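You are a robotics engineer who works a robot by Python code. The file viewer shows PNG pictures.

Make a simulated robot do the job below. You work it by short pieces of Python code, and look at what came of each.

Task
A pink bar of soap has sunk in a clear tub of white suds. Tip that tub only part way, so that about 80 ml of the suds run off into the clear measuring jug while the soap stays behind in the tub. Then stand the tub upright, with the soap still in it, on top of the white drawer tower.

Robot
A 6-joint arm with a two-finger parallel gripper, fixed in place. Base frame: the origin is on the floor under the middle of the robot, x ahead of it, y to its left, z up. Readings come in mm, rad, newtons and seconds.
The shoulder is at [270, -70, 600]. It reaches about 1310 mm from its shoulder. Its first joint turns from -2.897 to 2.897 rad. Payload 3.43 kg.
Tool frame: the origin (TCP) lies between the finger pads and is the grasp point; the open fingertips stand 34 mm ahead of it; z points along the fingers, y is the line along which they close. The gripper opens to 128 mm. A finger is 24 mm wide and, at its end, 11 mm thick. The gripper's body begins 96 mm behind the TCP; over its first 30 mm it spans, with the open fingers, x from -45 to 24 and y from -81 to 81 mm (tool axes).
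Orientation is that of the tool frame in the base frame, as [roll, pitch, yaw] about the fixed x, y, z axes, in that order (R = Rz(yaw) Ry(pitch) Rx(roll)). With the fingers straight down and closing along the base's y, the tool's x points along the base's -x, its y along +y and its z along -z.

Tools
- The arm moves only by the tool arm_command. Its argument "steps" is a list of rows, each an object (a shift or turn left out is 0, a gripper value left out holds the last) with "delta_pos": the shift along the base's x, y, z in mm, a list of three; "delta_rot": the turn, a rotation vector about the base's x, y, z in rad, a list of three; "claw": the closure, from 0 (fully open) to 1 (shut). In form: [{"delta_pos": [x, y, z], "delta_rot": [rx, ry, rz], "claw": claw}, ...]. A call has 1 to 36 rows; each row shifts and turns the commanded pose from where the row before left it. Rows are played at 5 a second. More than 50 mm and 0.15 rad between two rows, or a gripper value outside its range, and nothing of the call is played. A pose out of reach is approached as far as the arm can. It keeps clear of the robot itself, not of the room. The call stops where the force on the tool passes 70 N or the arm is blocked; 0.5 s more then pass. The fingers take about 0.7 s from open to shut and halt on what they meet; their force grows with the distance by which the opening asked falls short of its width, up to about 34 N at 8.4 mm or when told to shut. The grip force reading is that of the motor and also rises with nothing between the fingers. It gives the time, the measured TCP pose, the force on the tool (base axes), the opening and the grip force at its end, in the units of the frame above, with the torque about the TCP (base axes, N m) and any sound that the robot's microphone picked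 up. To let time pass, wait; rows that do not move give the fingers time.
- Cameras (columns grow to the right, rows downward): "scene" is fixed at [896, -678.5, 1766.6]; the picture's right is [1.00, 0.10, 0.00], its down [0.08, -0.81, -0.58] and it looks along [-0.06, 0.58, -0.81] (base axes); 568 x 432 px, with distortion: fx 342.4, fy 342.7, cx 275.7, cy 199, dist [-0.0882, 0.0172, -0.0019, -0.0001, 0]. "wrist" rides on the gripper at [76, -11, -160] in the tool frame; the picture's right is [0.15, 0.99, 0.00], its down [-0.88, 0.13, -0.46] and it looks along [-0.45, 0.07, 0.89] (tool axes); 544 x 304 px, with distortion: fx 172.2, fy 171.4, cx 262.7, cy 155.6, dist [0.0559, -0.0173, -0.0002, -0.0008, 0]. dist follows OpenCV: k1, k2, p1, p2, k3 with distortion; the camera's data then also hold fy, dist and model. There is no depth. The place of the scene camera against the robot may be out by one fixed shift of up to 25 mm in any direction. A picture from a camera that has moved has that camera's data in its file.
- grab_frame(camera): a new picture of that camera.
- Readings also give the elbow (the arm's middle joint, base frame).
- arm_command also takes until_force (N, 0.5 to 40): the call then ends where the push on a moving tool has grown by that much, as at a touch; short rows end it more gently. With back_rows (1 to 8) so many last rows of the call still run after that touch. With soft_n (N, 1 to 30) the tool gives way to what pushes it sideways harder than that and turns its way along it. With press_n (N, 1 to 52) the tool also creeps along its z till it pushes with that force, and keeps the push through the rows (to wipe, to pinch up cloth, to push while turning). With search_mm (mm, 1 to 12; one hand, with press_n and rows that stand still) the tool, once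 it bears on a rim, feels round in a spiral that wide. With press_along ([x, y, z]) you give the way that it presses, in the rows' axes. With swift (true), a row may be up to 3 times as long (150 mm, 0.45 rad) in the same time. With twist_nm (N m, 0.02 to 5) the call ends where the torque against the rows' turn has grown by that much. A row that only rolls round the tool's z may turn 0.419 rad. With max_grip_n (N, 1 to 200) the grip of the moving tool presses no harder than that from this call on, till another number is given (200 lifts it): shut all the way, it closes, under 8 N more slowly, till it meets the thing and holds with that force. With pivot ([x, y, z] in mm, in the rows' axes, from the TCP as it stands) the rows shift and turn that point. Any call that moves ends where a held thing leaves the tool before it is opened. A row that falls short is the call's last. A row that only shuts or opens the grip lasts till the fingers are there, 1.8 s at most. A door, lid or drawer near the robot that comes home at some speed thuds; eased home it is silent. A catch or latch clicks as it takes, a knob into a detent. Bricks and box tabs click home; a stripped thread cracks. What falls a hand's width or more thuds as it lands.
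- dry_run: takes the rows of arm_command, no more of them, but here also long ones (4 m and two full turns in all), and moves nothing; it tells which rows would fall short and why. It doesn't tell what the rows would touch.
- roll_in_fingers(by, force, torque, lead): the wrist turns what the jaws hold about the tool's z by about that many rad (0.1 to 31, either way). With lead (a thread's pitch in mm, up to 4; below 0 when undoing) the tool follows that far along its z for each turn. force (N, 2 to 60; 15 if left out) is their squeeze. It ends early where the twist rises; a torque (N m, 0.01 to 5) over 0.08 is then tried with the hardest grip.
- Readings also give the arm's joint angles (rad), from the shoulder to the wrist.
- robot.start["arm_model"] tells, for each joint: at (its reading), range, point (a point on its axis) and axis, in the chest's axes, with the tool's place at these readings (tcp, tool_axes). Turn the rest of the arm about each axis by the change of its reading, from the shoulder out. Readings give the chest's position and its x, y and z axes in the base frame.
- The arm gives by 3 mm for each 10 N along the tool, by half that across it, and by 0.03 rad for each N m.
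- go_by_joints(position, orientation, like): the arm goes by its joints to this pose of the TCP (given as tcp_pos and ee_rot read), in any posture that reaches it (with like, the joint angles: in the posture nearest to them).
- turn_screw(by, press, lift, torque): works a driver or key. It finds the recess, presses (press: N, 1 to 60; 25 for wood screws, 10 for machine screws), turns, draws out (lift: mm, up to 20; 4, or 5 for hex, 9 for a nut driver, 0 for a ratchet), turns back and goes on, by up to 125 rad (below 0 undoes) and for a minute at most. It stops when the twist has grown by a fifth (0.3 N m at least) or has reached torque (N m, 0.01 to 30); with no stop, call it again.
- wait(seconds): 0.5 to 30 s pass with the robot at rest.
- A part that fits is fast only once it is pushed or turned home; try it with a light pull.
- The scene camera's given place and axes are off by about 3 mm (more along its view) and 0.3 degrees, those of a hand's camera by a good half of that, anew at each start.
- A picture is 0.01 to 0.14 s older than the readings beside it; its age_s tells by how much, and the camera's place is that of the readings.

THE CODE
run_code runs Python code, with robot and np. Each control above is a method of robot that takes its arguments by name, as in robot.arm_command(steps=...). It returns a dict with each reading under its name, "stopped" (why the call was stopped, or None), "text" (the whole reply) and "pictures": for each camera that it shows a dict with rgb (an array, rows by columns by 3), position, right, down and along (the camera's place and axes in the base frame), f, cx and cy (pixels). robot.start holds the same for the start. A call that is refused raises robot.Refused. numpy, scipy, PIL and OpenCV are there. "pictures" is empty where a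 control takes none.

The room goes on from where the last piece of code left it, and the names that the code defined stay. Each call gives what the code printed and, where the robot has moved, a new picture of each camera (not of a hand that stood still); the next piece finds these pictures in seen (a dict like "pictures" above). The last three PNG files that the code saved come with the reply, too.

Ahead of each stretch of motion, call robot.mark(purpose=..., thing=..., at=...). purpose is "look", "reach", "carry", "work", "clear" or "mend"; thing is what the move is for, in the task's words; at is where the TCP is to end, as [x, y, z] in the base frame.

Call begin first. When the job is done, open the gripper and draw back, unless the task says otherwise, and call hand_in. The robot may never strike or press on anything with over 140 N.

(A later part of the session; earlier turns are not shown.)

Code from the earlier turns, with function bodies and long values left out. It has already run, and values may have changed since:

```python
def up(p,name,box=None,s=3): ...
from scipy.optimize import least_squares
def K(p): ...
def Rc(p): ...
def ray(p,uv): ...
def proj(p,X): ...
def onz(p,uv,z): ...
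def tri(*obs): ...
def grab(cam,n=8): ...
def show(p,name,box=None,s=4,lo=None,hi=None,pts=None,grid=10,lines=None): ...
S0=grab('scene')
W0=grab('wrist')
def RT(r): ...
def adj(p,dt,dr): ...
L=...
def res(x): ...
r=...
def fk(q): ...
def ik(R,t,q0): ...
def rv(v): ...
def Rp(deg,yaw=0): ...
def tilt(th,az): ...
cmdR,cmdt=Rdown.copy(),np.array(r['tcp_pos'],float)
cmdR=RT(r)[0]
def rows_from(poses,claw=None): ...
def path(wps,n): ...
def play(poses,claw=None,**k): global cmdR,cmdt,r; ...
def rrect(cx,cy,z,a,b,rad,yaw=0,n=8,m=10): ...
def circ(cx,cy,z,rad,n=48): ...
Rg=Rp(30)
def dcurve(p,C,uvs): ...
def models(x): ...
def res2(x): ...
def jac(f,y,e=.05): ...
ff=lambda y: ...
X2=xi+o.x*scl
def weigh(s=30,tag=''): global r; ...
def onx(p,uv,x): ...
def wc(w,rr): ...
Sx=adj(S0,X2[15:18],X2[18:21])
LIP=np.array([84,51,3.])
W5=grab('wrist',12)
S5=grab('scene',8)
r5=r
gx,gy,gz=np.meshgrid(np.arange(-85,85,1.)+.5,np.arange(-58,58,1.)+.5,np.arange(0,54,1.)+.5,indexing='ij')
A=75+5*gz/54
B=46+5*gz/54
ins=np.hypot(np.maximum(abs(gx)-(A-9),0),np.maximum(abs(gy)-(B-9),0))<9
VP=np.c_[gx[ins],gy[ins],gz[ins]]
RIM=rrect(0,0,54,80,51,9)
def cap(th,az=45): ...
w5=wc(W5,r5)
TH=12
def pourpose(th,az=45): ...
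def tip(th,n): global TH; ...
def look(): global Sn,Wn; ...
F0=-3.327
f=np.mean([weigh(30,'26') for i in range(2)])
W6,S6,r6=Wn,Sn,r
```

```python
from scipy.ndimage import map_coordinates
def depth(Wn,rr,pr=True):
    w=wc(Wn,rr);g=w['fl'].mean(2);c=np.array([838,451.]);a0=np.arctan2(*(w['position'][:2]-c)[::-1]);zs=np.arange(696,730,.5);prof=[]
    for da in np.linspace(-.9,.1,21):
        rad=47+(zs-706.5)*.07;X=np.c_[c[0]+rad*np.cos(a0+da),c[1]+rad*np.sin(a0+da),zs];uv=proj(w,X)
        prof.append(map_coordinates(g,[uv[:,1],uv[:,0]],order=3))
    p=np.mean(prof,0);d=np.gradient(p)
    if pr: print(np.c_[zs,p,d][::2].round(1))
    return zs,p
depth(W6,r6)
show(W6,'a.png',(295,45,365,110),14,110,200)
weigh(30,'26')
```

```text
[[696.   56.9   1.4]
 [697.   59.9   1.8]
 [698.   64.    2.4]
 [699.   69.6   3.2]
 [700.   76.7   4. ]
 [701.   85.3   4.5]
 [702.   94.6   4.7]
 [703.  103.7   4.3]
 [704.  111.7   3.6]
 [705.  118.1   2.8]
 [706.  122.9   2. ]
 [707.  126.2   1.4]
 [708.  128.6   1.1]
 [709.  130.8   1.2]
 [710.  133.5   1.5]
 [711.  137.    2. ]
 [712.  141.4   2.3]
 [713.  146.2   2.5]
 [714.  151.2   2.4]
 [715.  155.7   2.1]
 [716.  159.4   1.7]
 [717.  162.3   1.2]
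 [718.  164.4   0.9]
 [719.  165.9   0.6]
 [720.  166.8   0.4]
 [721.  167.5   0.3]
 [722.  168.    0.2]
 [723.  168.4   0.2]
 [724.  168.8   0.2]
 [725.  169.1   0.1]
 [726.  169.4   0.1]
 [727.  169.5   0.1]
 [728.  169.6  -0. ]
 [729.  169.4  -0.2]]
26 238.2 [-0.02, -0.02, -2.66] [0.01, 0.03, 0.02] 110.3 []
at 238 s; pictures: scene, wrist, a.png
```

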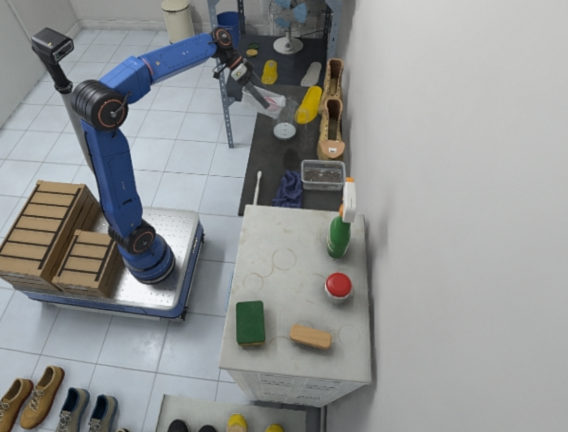

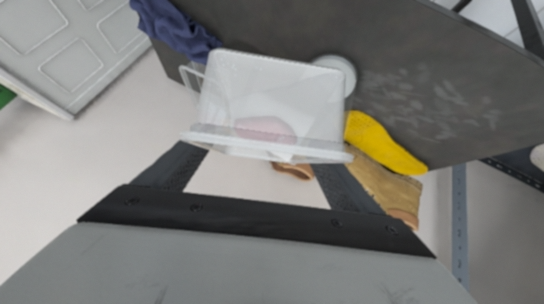

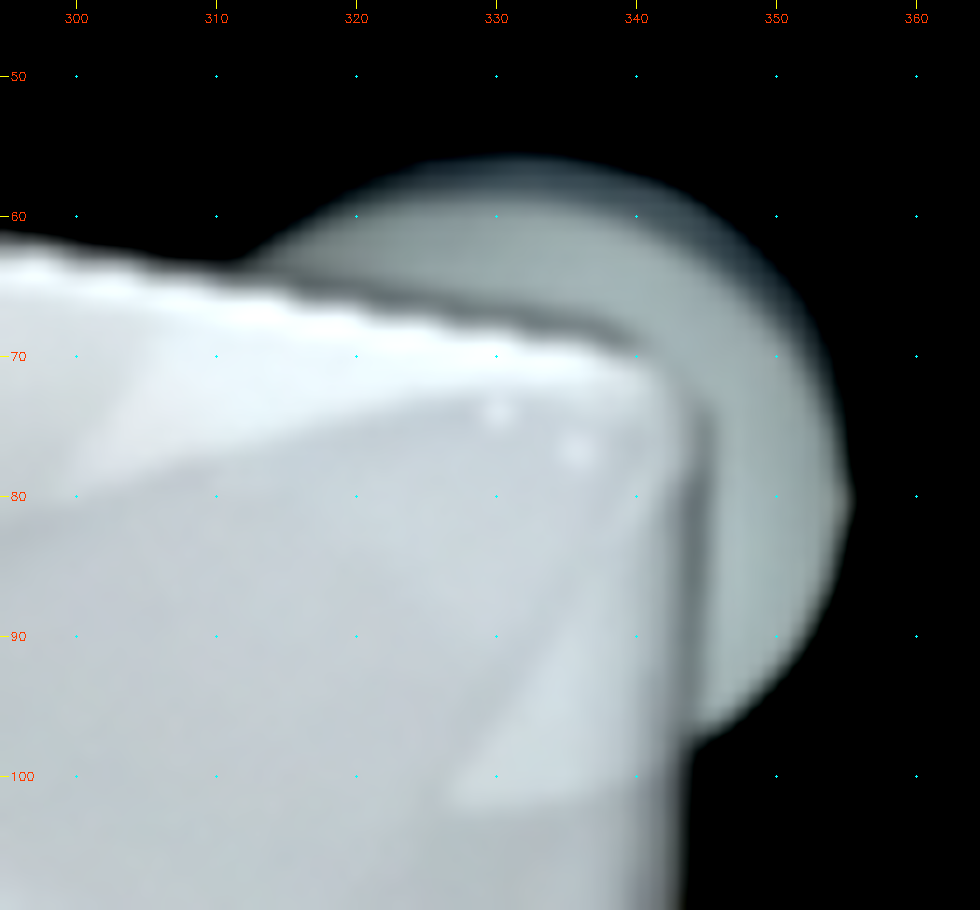

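```python
from scipy.special import erf
def band(Wn,rr):
    zs,p=depth(Wn,rr,False);out=[]
    for gam in(1,2.2):
        y=(p/255)**gam
        f=lambda x:x[0]+x[1]*(1+erf((zs-x[2])/x[5]))+x[3]*(1+erf((zs-x[4])/x[5]))-y
        o=least_squares(f,[y[0],.1,702,.1,713,3]);out.append((o.x[2].round(2),o.x[4].round(2),(o.x[4]-o.x[2]).round(2)))
    return out
print(band(W6,r6))
def tl(rr): return np.degrees(np.arccos((RT(rr)[0]@Rg.T)[2,2]))
print(tl(r6),tl(r))
tip(26.7,4)
weigh(10,'settle');print(tl(r))
f=weigh(30,'26.7');print('ml',(f-F0)/9.81*1000,tl(r))
look();W7,S7,r7=Wn,Sn,r;print(band(W7,r7))
```

```text
[(np.float64(701.65), np.float64(713.65), np.float64(12.0)), (np.float64(702.64), np.float64(714.06), np.float64(11.41))]
25.972219510176693 25.972219510176693
stopped None tcp [756.5 400.  942.6] err [-0.744  1.756  2.968] [-0.005  0.002  0.   ] F [0.2, 0.9, -3.1] T [0.02, 0.05, -0.01] open 110.3 18.5 None
settle 249.8 [-0.05, 0.03, -2.65] [-0.02, 0.07, 0.05] 110.3 []
26.983013770309647
26.7 279.9 [0.01, -0.03, -2.6] [0.04, 0.05, 0.05] 110.3 []
ml 74.10805300713557 26.983013770309647
[(np.float64(701.03), np.float64(713.96), np.float64(12.93)), (np.float64(701.99), np.float64(714.3), np.float64(12.31))]
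at 283 s; pictures: scene, wrist, a.png, b.png
```

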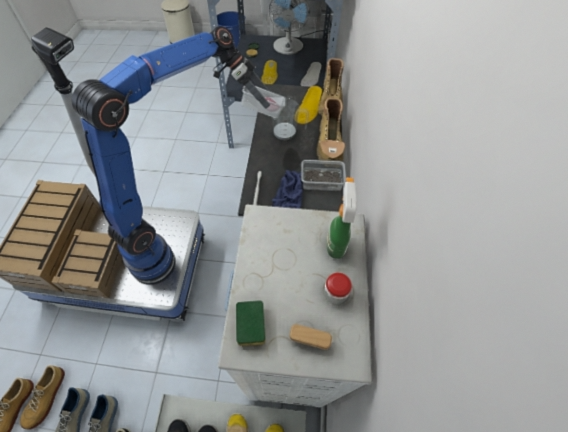

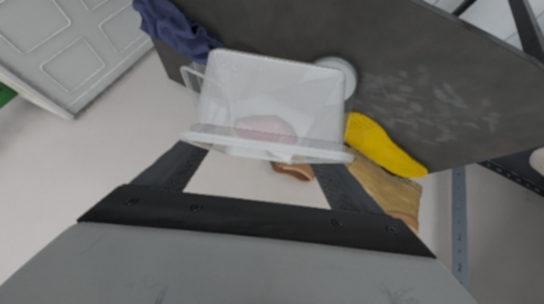

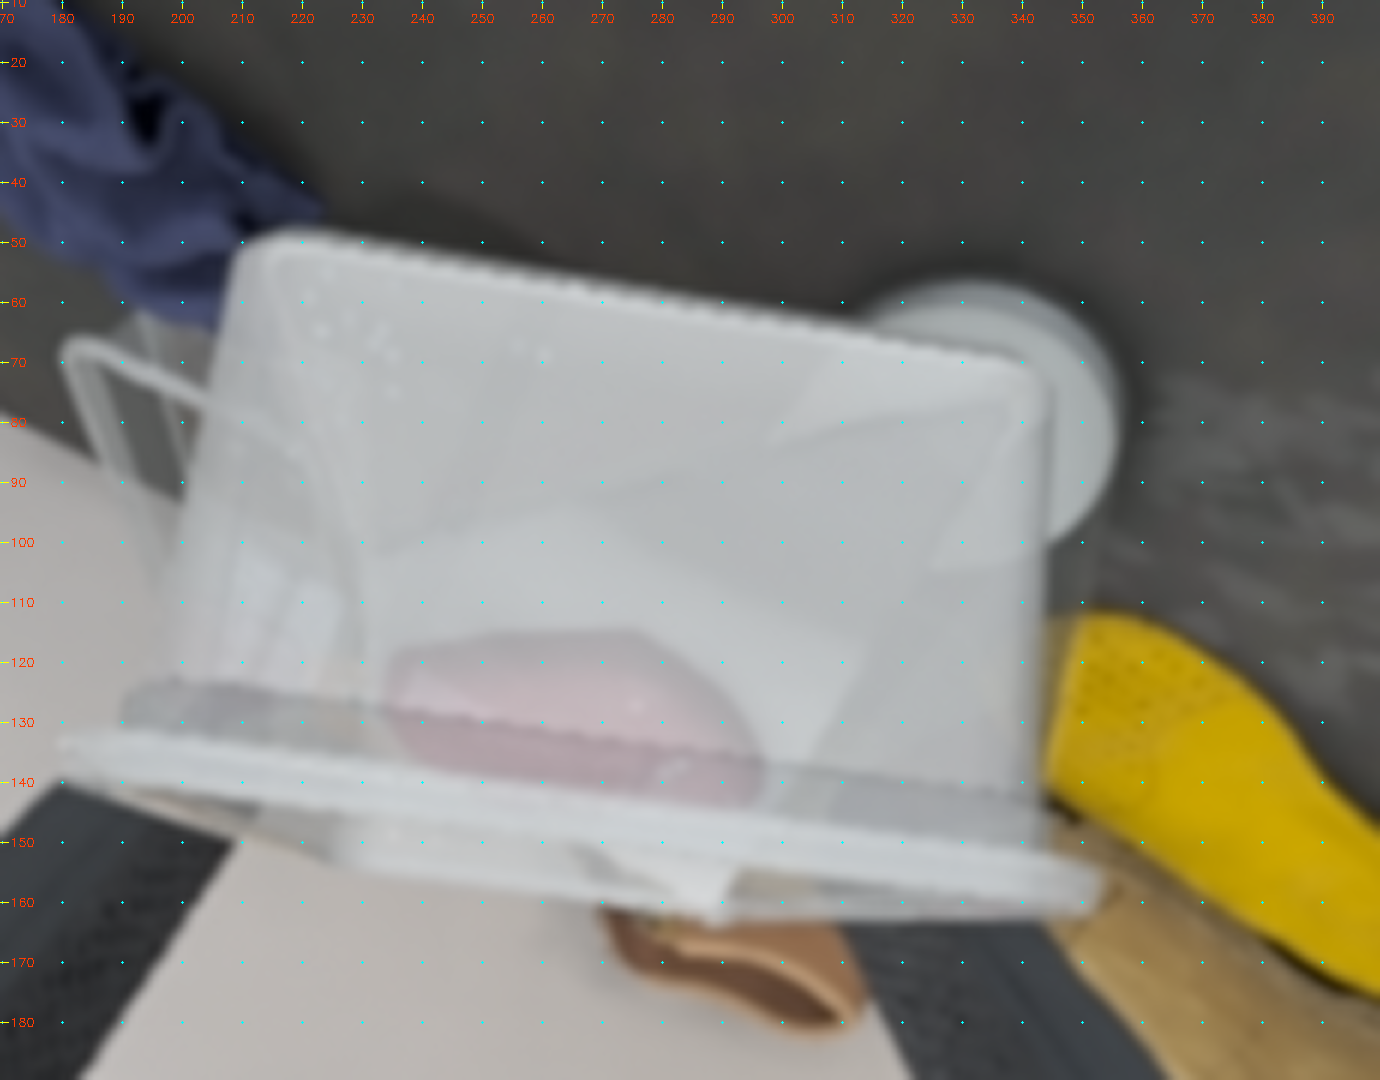

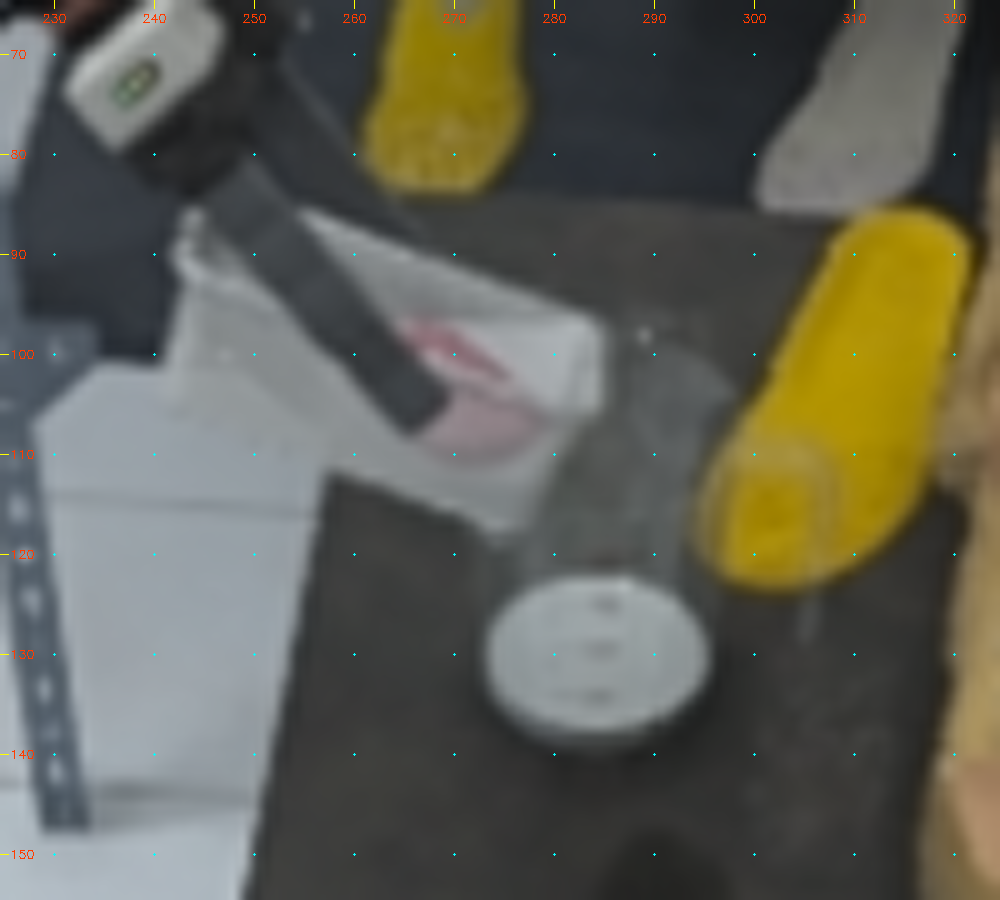

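```python
f=weigh(30,'26.7');print('ml',(f-F0)/9.81*1000)
w=wc(W6,r6)
U=[(315,62.5),(322,59.3),(330,58.7),(340,61.3),(349,68),(354.5,76),(355.8,82),(353,90),(345,97.3),(336,101),(328,102.3),(300,78),(304,72)]
for z in(714,717,720):
    o=least_squares(lambda x:dcurve(w,circ(x[0],x[1],z,x[2],120),U),[838,450,47],diff_step=1e-4);print(z,o.x,o.cost)
s=adj(S7,X2[15:18],X2[18:21]);print(onz(s,(273.2,130),717),onz(s,(295.4,130.5),717))
show(S7,'a.png',(240,100,330,190),10,20,130)
print('tower',[onz(s,u,960) for u in[(245.7,204),(363.5,214),(371,382),(218.3,366.5)]],'bottle',onz(s,(327,248),960),'jar',onz(s,(325,292),960))
for ww,rr in((W0,robot.start),):
    for k,a,b in L:
        if k=='t':print(tri((s,a),(wc(ww,rr),b)))
```

```text
26.7 316.2 [0.0, 0.05, -2.54] [0.0, 0.09, 0.02] 110.3 []
ml 80.22426095820589
714 [839.573 450.173  49.215] 3.1525106487372496
717 [837.085 449.686  48.718] 3.1524915853390034
720 [834.588 449.199  48.216] 3.152509274758494
[790.721 437.837 717.   ] [888.838 444.551 717.   ]
tower [array([ 768.506, -130.169,  960.   ]), array([1107.351, -131.725,  960.   ]), array([1106.056, -568.92 ,  960.   ]), array([ 770.269, -567.756,  960.   ])] bottle [1004.415 -249.655  960.   ] jar [1001.263 -372.033  960.   ]
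(array([ 818.603, -363.268,  956.671]), [1.4, 1.4])
(array([ 810.436, -310.3  ,  958.813]), [0.8, 0.8])
(array([ 772.068, -391.759,  958.363]), [2.6, 2.6])
(array([ 774.552, -250.842,  956.209]), [1.3, 1.3])
(array([ 838.251, -347.124,  957.253]), [2.2, 2.2])
at 316 s; pictures: scene, wrist, a.png
```

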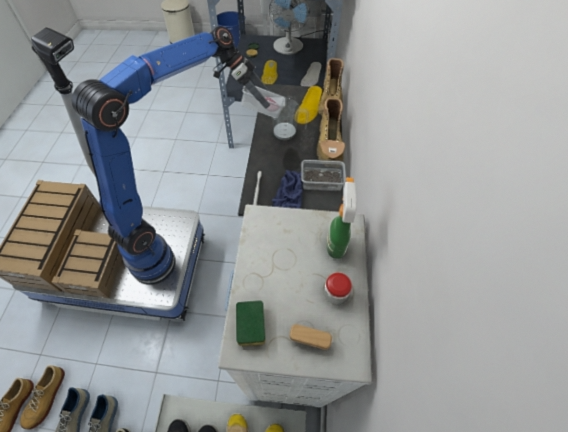

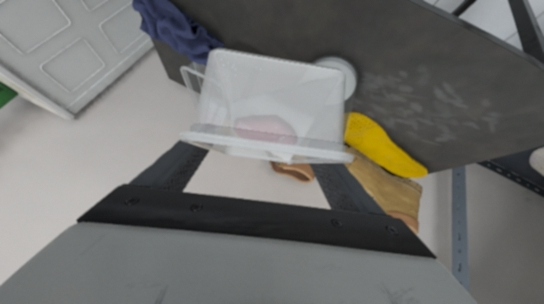

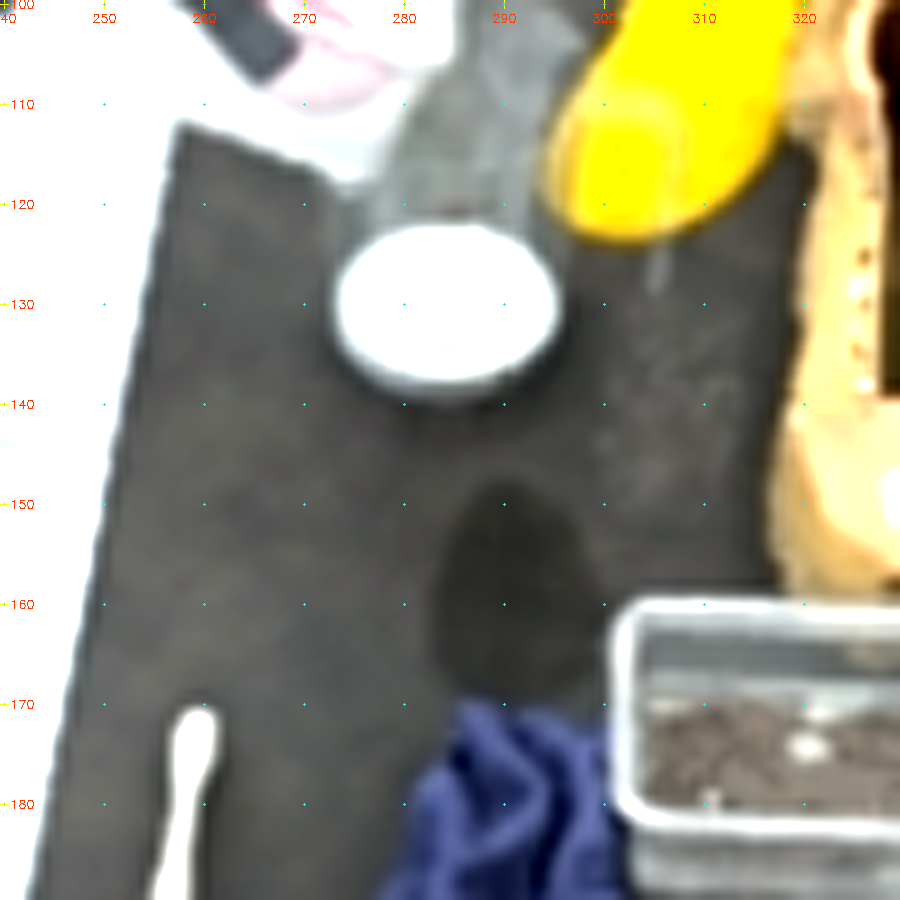

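```python
tip(4,10)
PL=np.array([877,-245,1026.])
robot.mark(purpose='carry',thing='tub with the soap, to the top of the white drawer tower',at=[877,-245,1009])
ps=path([(Rg,[757,320,955]),(Rg,[795,130,1030]),(Rg,[845,-70,1055]),(Rg,[873,-215,1048]),(Rg,PL)],28)
print(robot.dry_run(steps=rows_from(ps))['text'])
play(ps)
W8=grab('wrist',8);S8=grab('scene',4)
show(S8,'a.png',(190,160,390,380),5)
```

```text
stopped None tcp [748.2 390.7 919. ] err [0.184 0.684 0.734] [-0.005 -0.002 -0.002] F [0.4, 0.9, -2.7] T [0.02, 0.02, -0.01] open 110.3 18.4 None
every row is in reach
stopped None tcp [ 875.4 -243.7 1027.2] err [-1.6  1.3  1.2] [-0.001 -0.004 -0.008] F [0.2, -0.2, -1.5] T [0.01, 0.07, 0.02] open 110.3 18.1 None
at 326 s; pictures: scene, wrist, a.png
```

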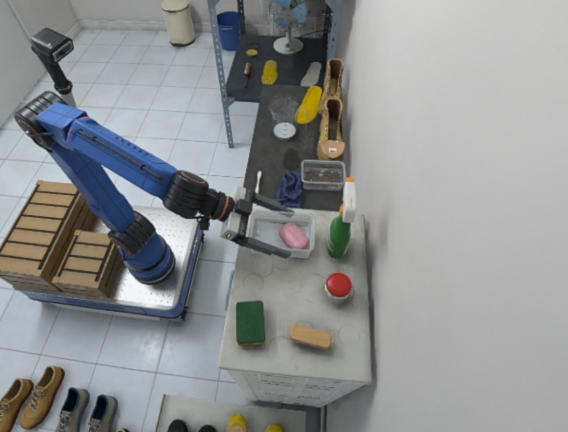

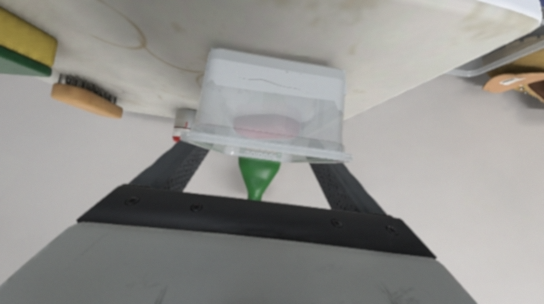

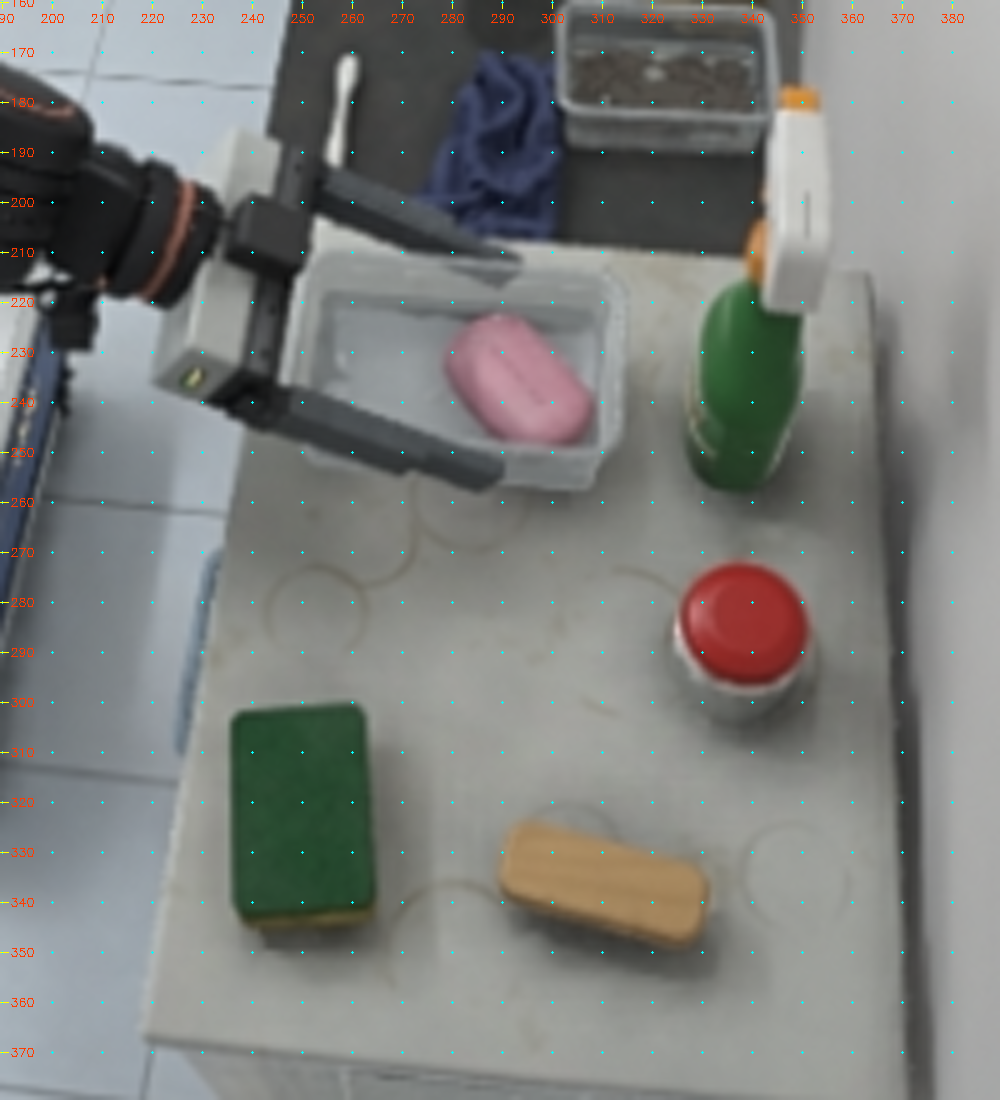

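```python
play([(Rg,PL-[0,0,d]) for d in [3,6,9,12,14,16,18,20,22,24,26,28]],until_force=3.5)
print(r['text'])
```

```text
stopped stopped in row 5: the force on the tool changed by as much as was asked; the commanded pose now lies on the row's line, as far along as the tool got tcp [ 875.  -244.5 1017.3] err [-2.   0.5 19.3] [-0.002 -0.003 -0.009] F [0.0, -0.7, -3.0] T [0.0, 0.07, 0.0] open 110.3 18.4 None
time: 327.5
tcp_pos: [875.0, -244.5, 1017.3]
ee_rot: [-3.138, 1.05, 3.136]
ft_force: [0.0, -0.7, -3.0]
torque: [0.0, 0.07, 0.0]
opening: 110.3
grasp_force: 18.4
joint angles: [0.417, -0.195, 0.0, 1.911, 0.74, 0.534, -0.88]
elbow: [208.7, -41.0, 1170.2]
joints allow a turn about the tool's z of: [3.84, -2.094]
chest position: [270.8, -1.3, 598.2]
chest axes: [[1.0, 0.0, -0.0014], [0.0, 1.0, 0.001], [0.0014, -0.001, 1.0]]
stopped in row 5: the force on the tool changed by as much as was asked; the commanded pose now lies on the row's line, as far along as the tool got
at 327 s; pictures: scene, wrist
```

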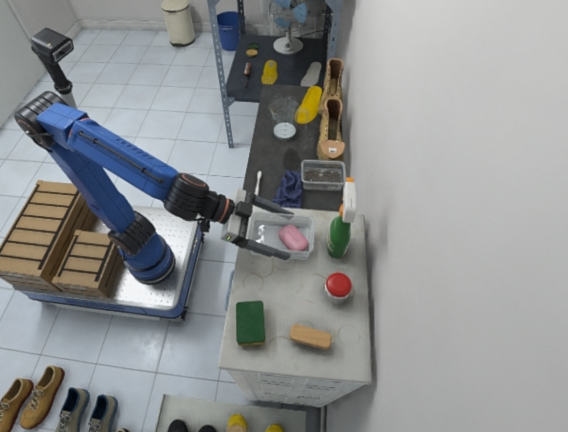

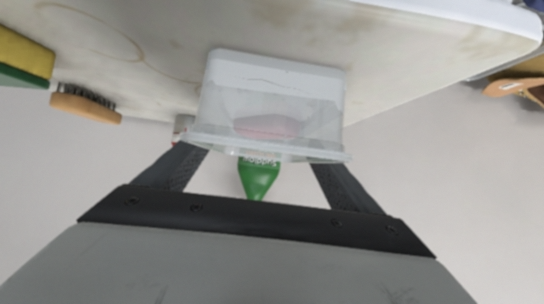

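```python
r9=r;W9=grab('wrist',10);w9=wc(W9,r9);w0=wc(W0,robot.start)
show(W9,'a.png',(20,0,230,130),6)
show(W0,'b.png',(30,120,130,200),10)
weigh(3,'place')
```

```text
place 330.5 [0.03, -0.02, -2.5] [0.0, 0.03, 0.0] 110.3 []
at 330 s; pictures: scene, wrist, a.png, b.png
```

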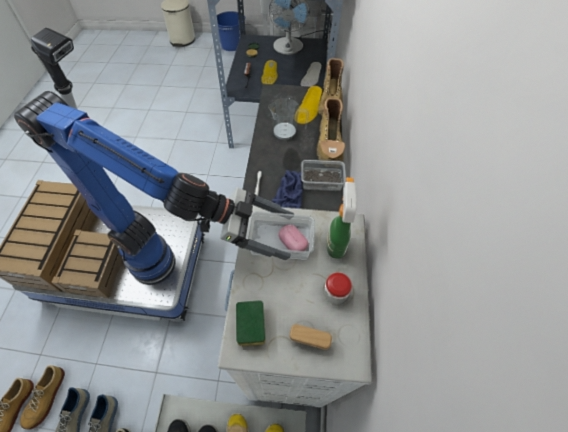

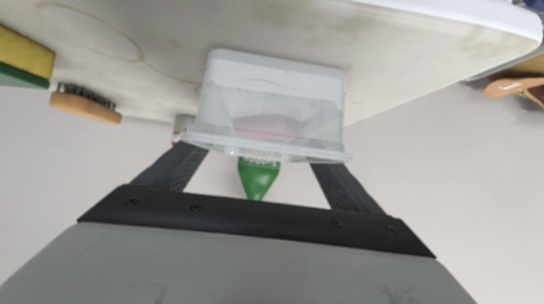

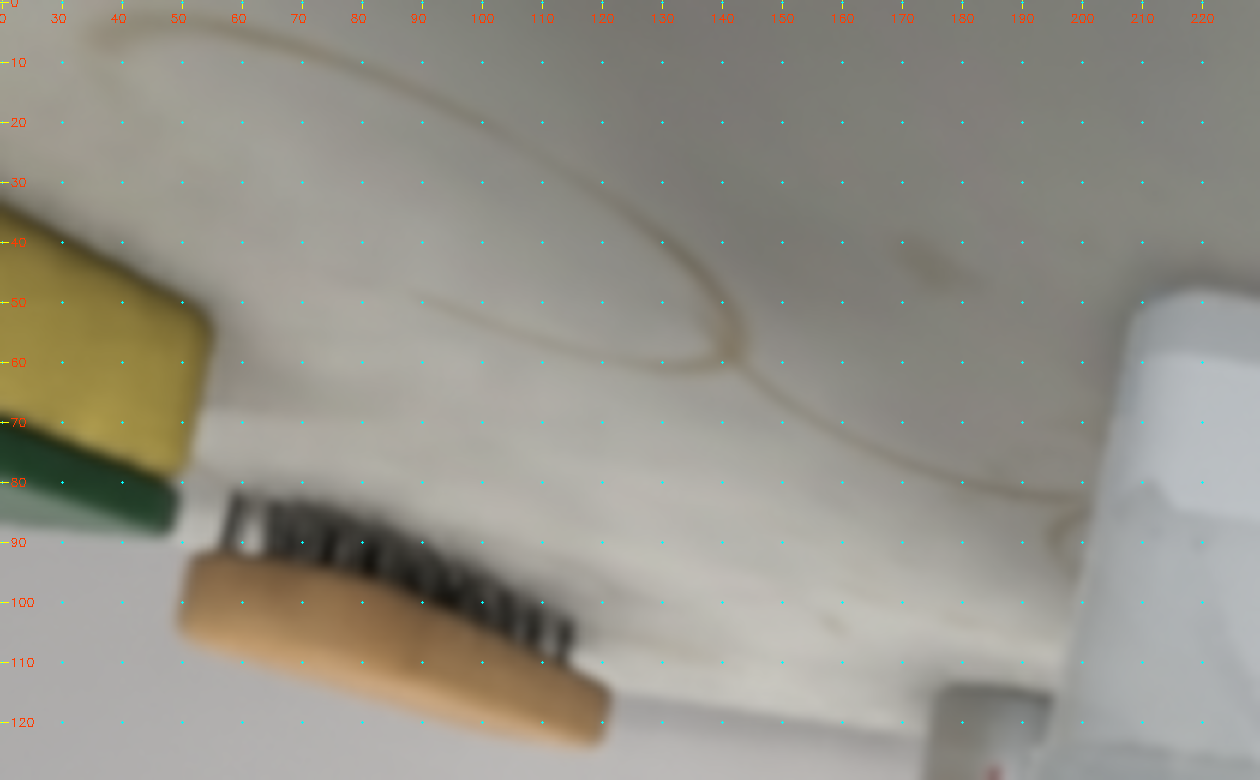

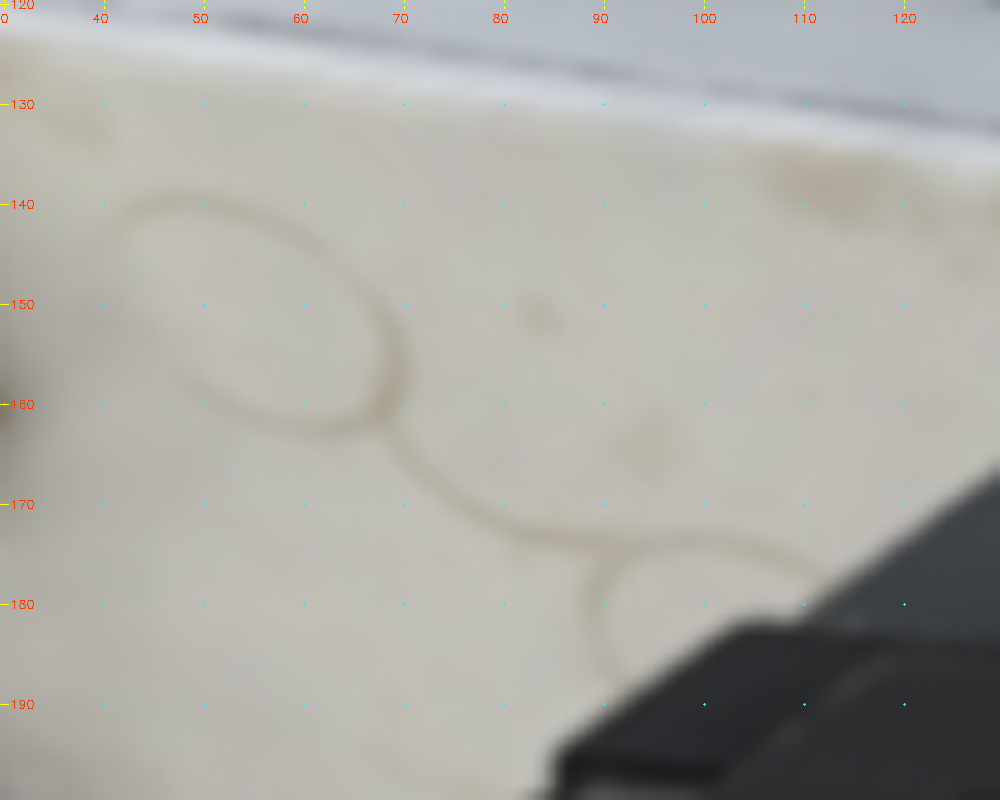

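```python
s=adj(S0,X2[15:18],X2[18:21])
print(tri((w9,(175,44)),(w0,(83.3,151)),(s,(252,262.5))))
print(tri((w9,(141,58.5)),(w0,(67.8,160.8)),(s,(261.5,276.8))))
print(onx(w9,(278,57.5),875-75))
```

```text
(array([ 810.233, -310.311,  959.818]), [1.2, 2.0, 1.0])
(array([ 838.55 , -347.343,  958.827]), [0.9, 2.4, 1.9])
[ 800.    -245.034  964.832]
at 330 s; pictures: none, as the robot has not moved
```

```python
b=cmdt.copy();Rk=cmdR.copy()
play([(Rk,b-[0,0,d]) for d in [1.5,3,4,5,6,7]],until_force=7)
weigh(1.5,'place')
```

```text
stopped stopped in row 3: the force on the tool changed by as much as was asked; the commanded pose now lies on the row's line, as far along as the tool got tcp [ 875.7 -242.6 1016.8] err [0.7 1.9 6.5] [0.007 0.001 0.002] F [0.4, 0.2, 1.6] T [0.04, 0.03, 0.06] open 110.3 17.8 None
place 333.1 [0.16, 0.03, 0.75] [0.13, -0.24, -0.06] 110.3 []
at 333 s; pictures: scene, wrist
```

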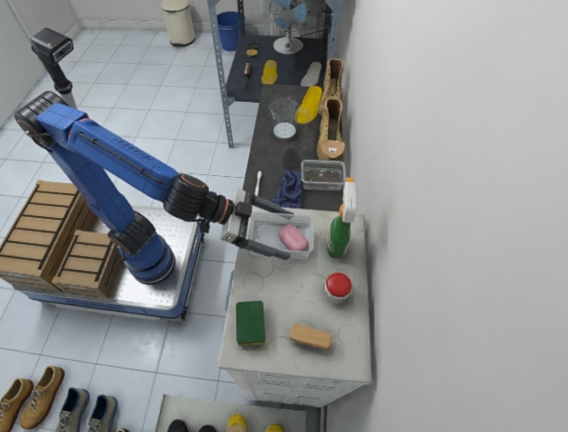

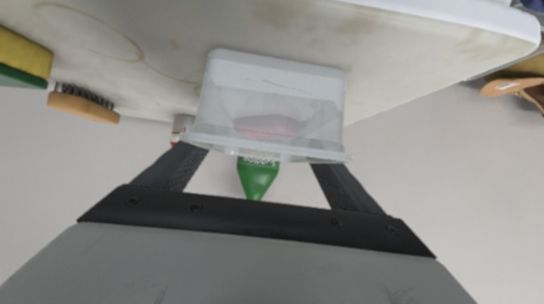

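```python
b=cmdt.copy();end=b+[-165,0,125]
robot.mark(purpose='clear',thing='tub on the white drawer tower',at=end.tolist())
play([(cmdR,b)]*3,claw=0)
if r['opening']>125:
    play(path([(cmdR,b+[-60,0,42]),(cmdR,end)],11))
S9=grab('scene',8);W10=grab('wrist',8)
show(S9,'a.png',(200,60,390,390),4,grid=0)
show(W10,'b.png',(140,20,400,190),5,grid=0)
show(S0,'c.png',(200,60,390,390),4,grid=0)
```

```text
stopped None tcp [ 875.6 -244.6 1017.5] err [-0.1 -2.   0.7] [-0.004 -0.003  0.004] F [0.6, -0.9, 0.7] T [-0.03, 0.02, 0.0] open 127.9 0.0 None
stopped None tcp [ 711.2 -243.3 1141.4] err [ 0.5 -0.7 -0.4] [-0.004 -0.003  0.006] F [0.0, -0.1, -1.2] T [0.0, -0.05, -0.02] open 127.9 0.1 None
at 337 s; pictures: scene, wrist, a.png, b.png, c.png
```

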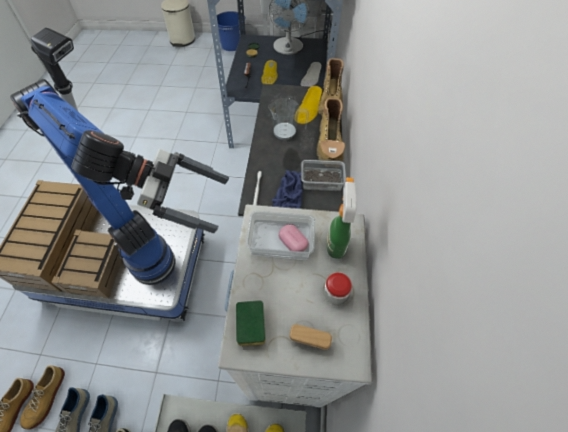

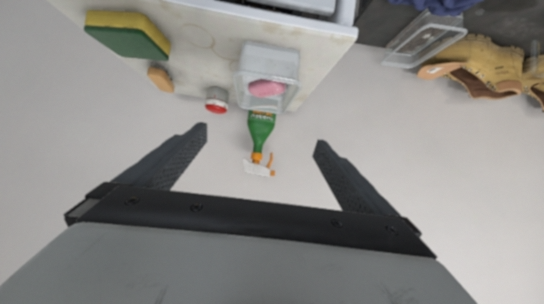

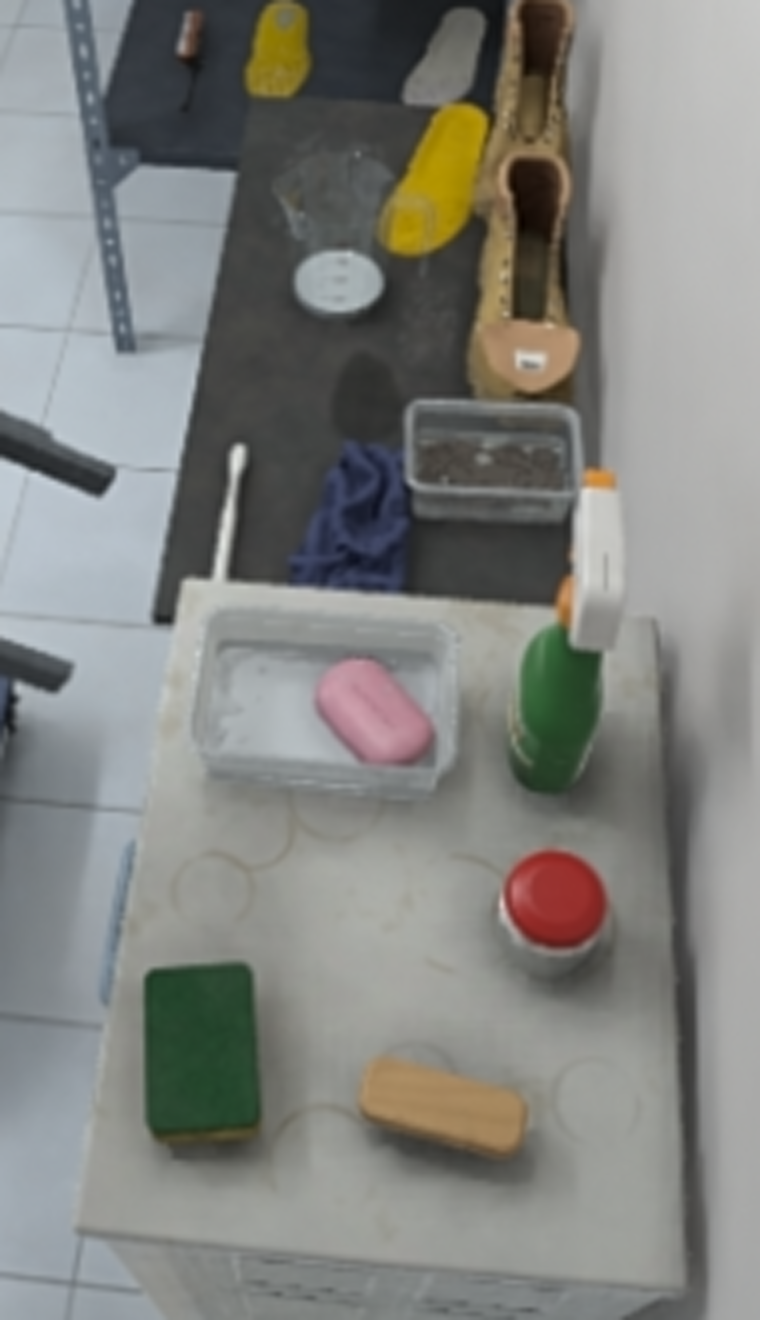

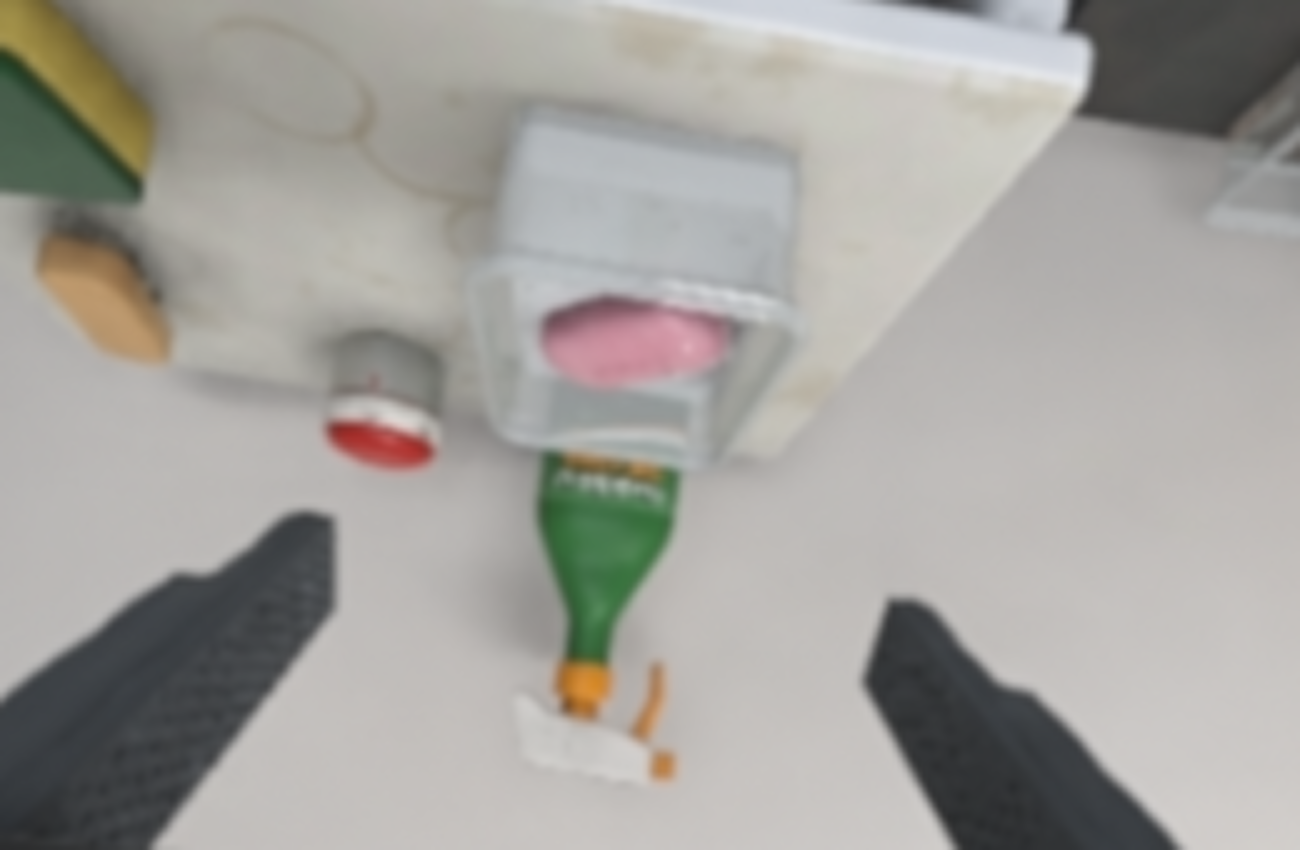

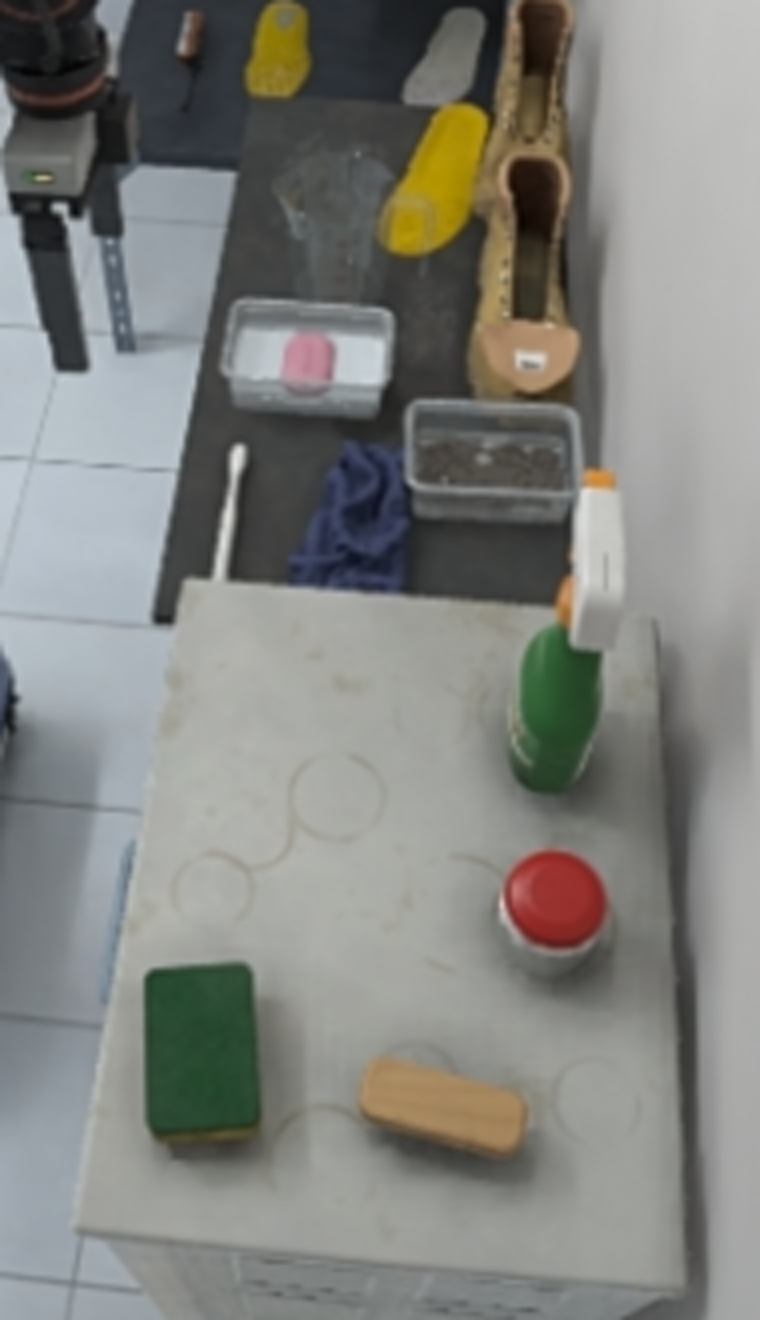

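Request:
hand_in()

```text
Handed in.
```

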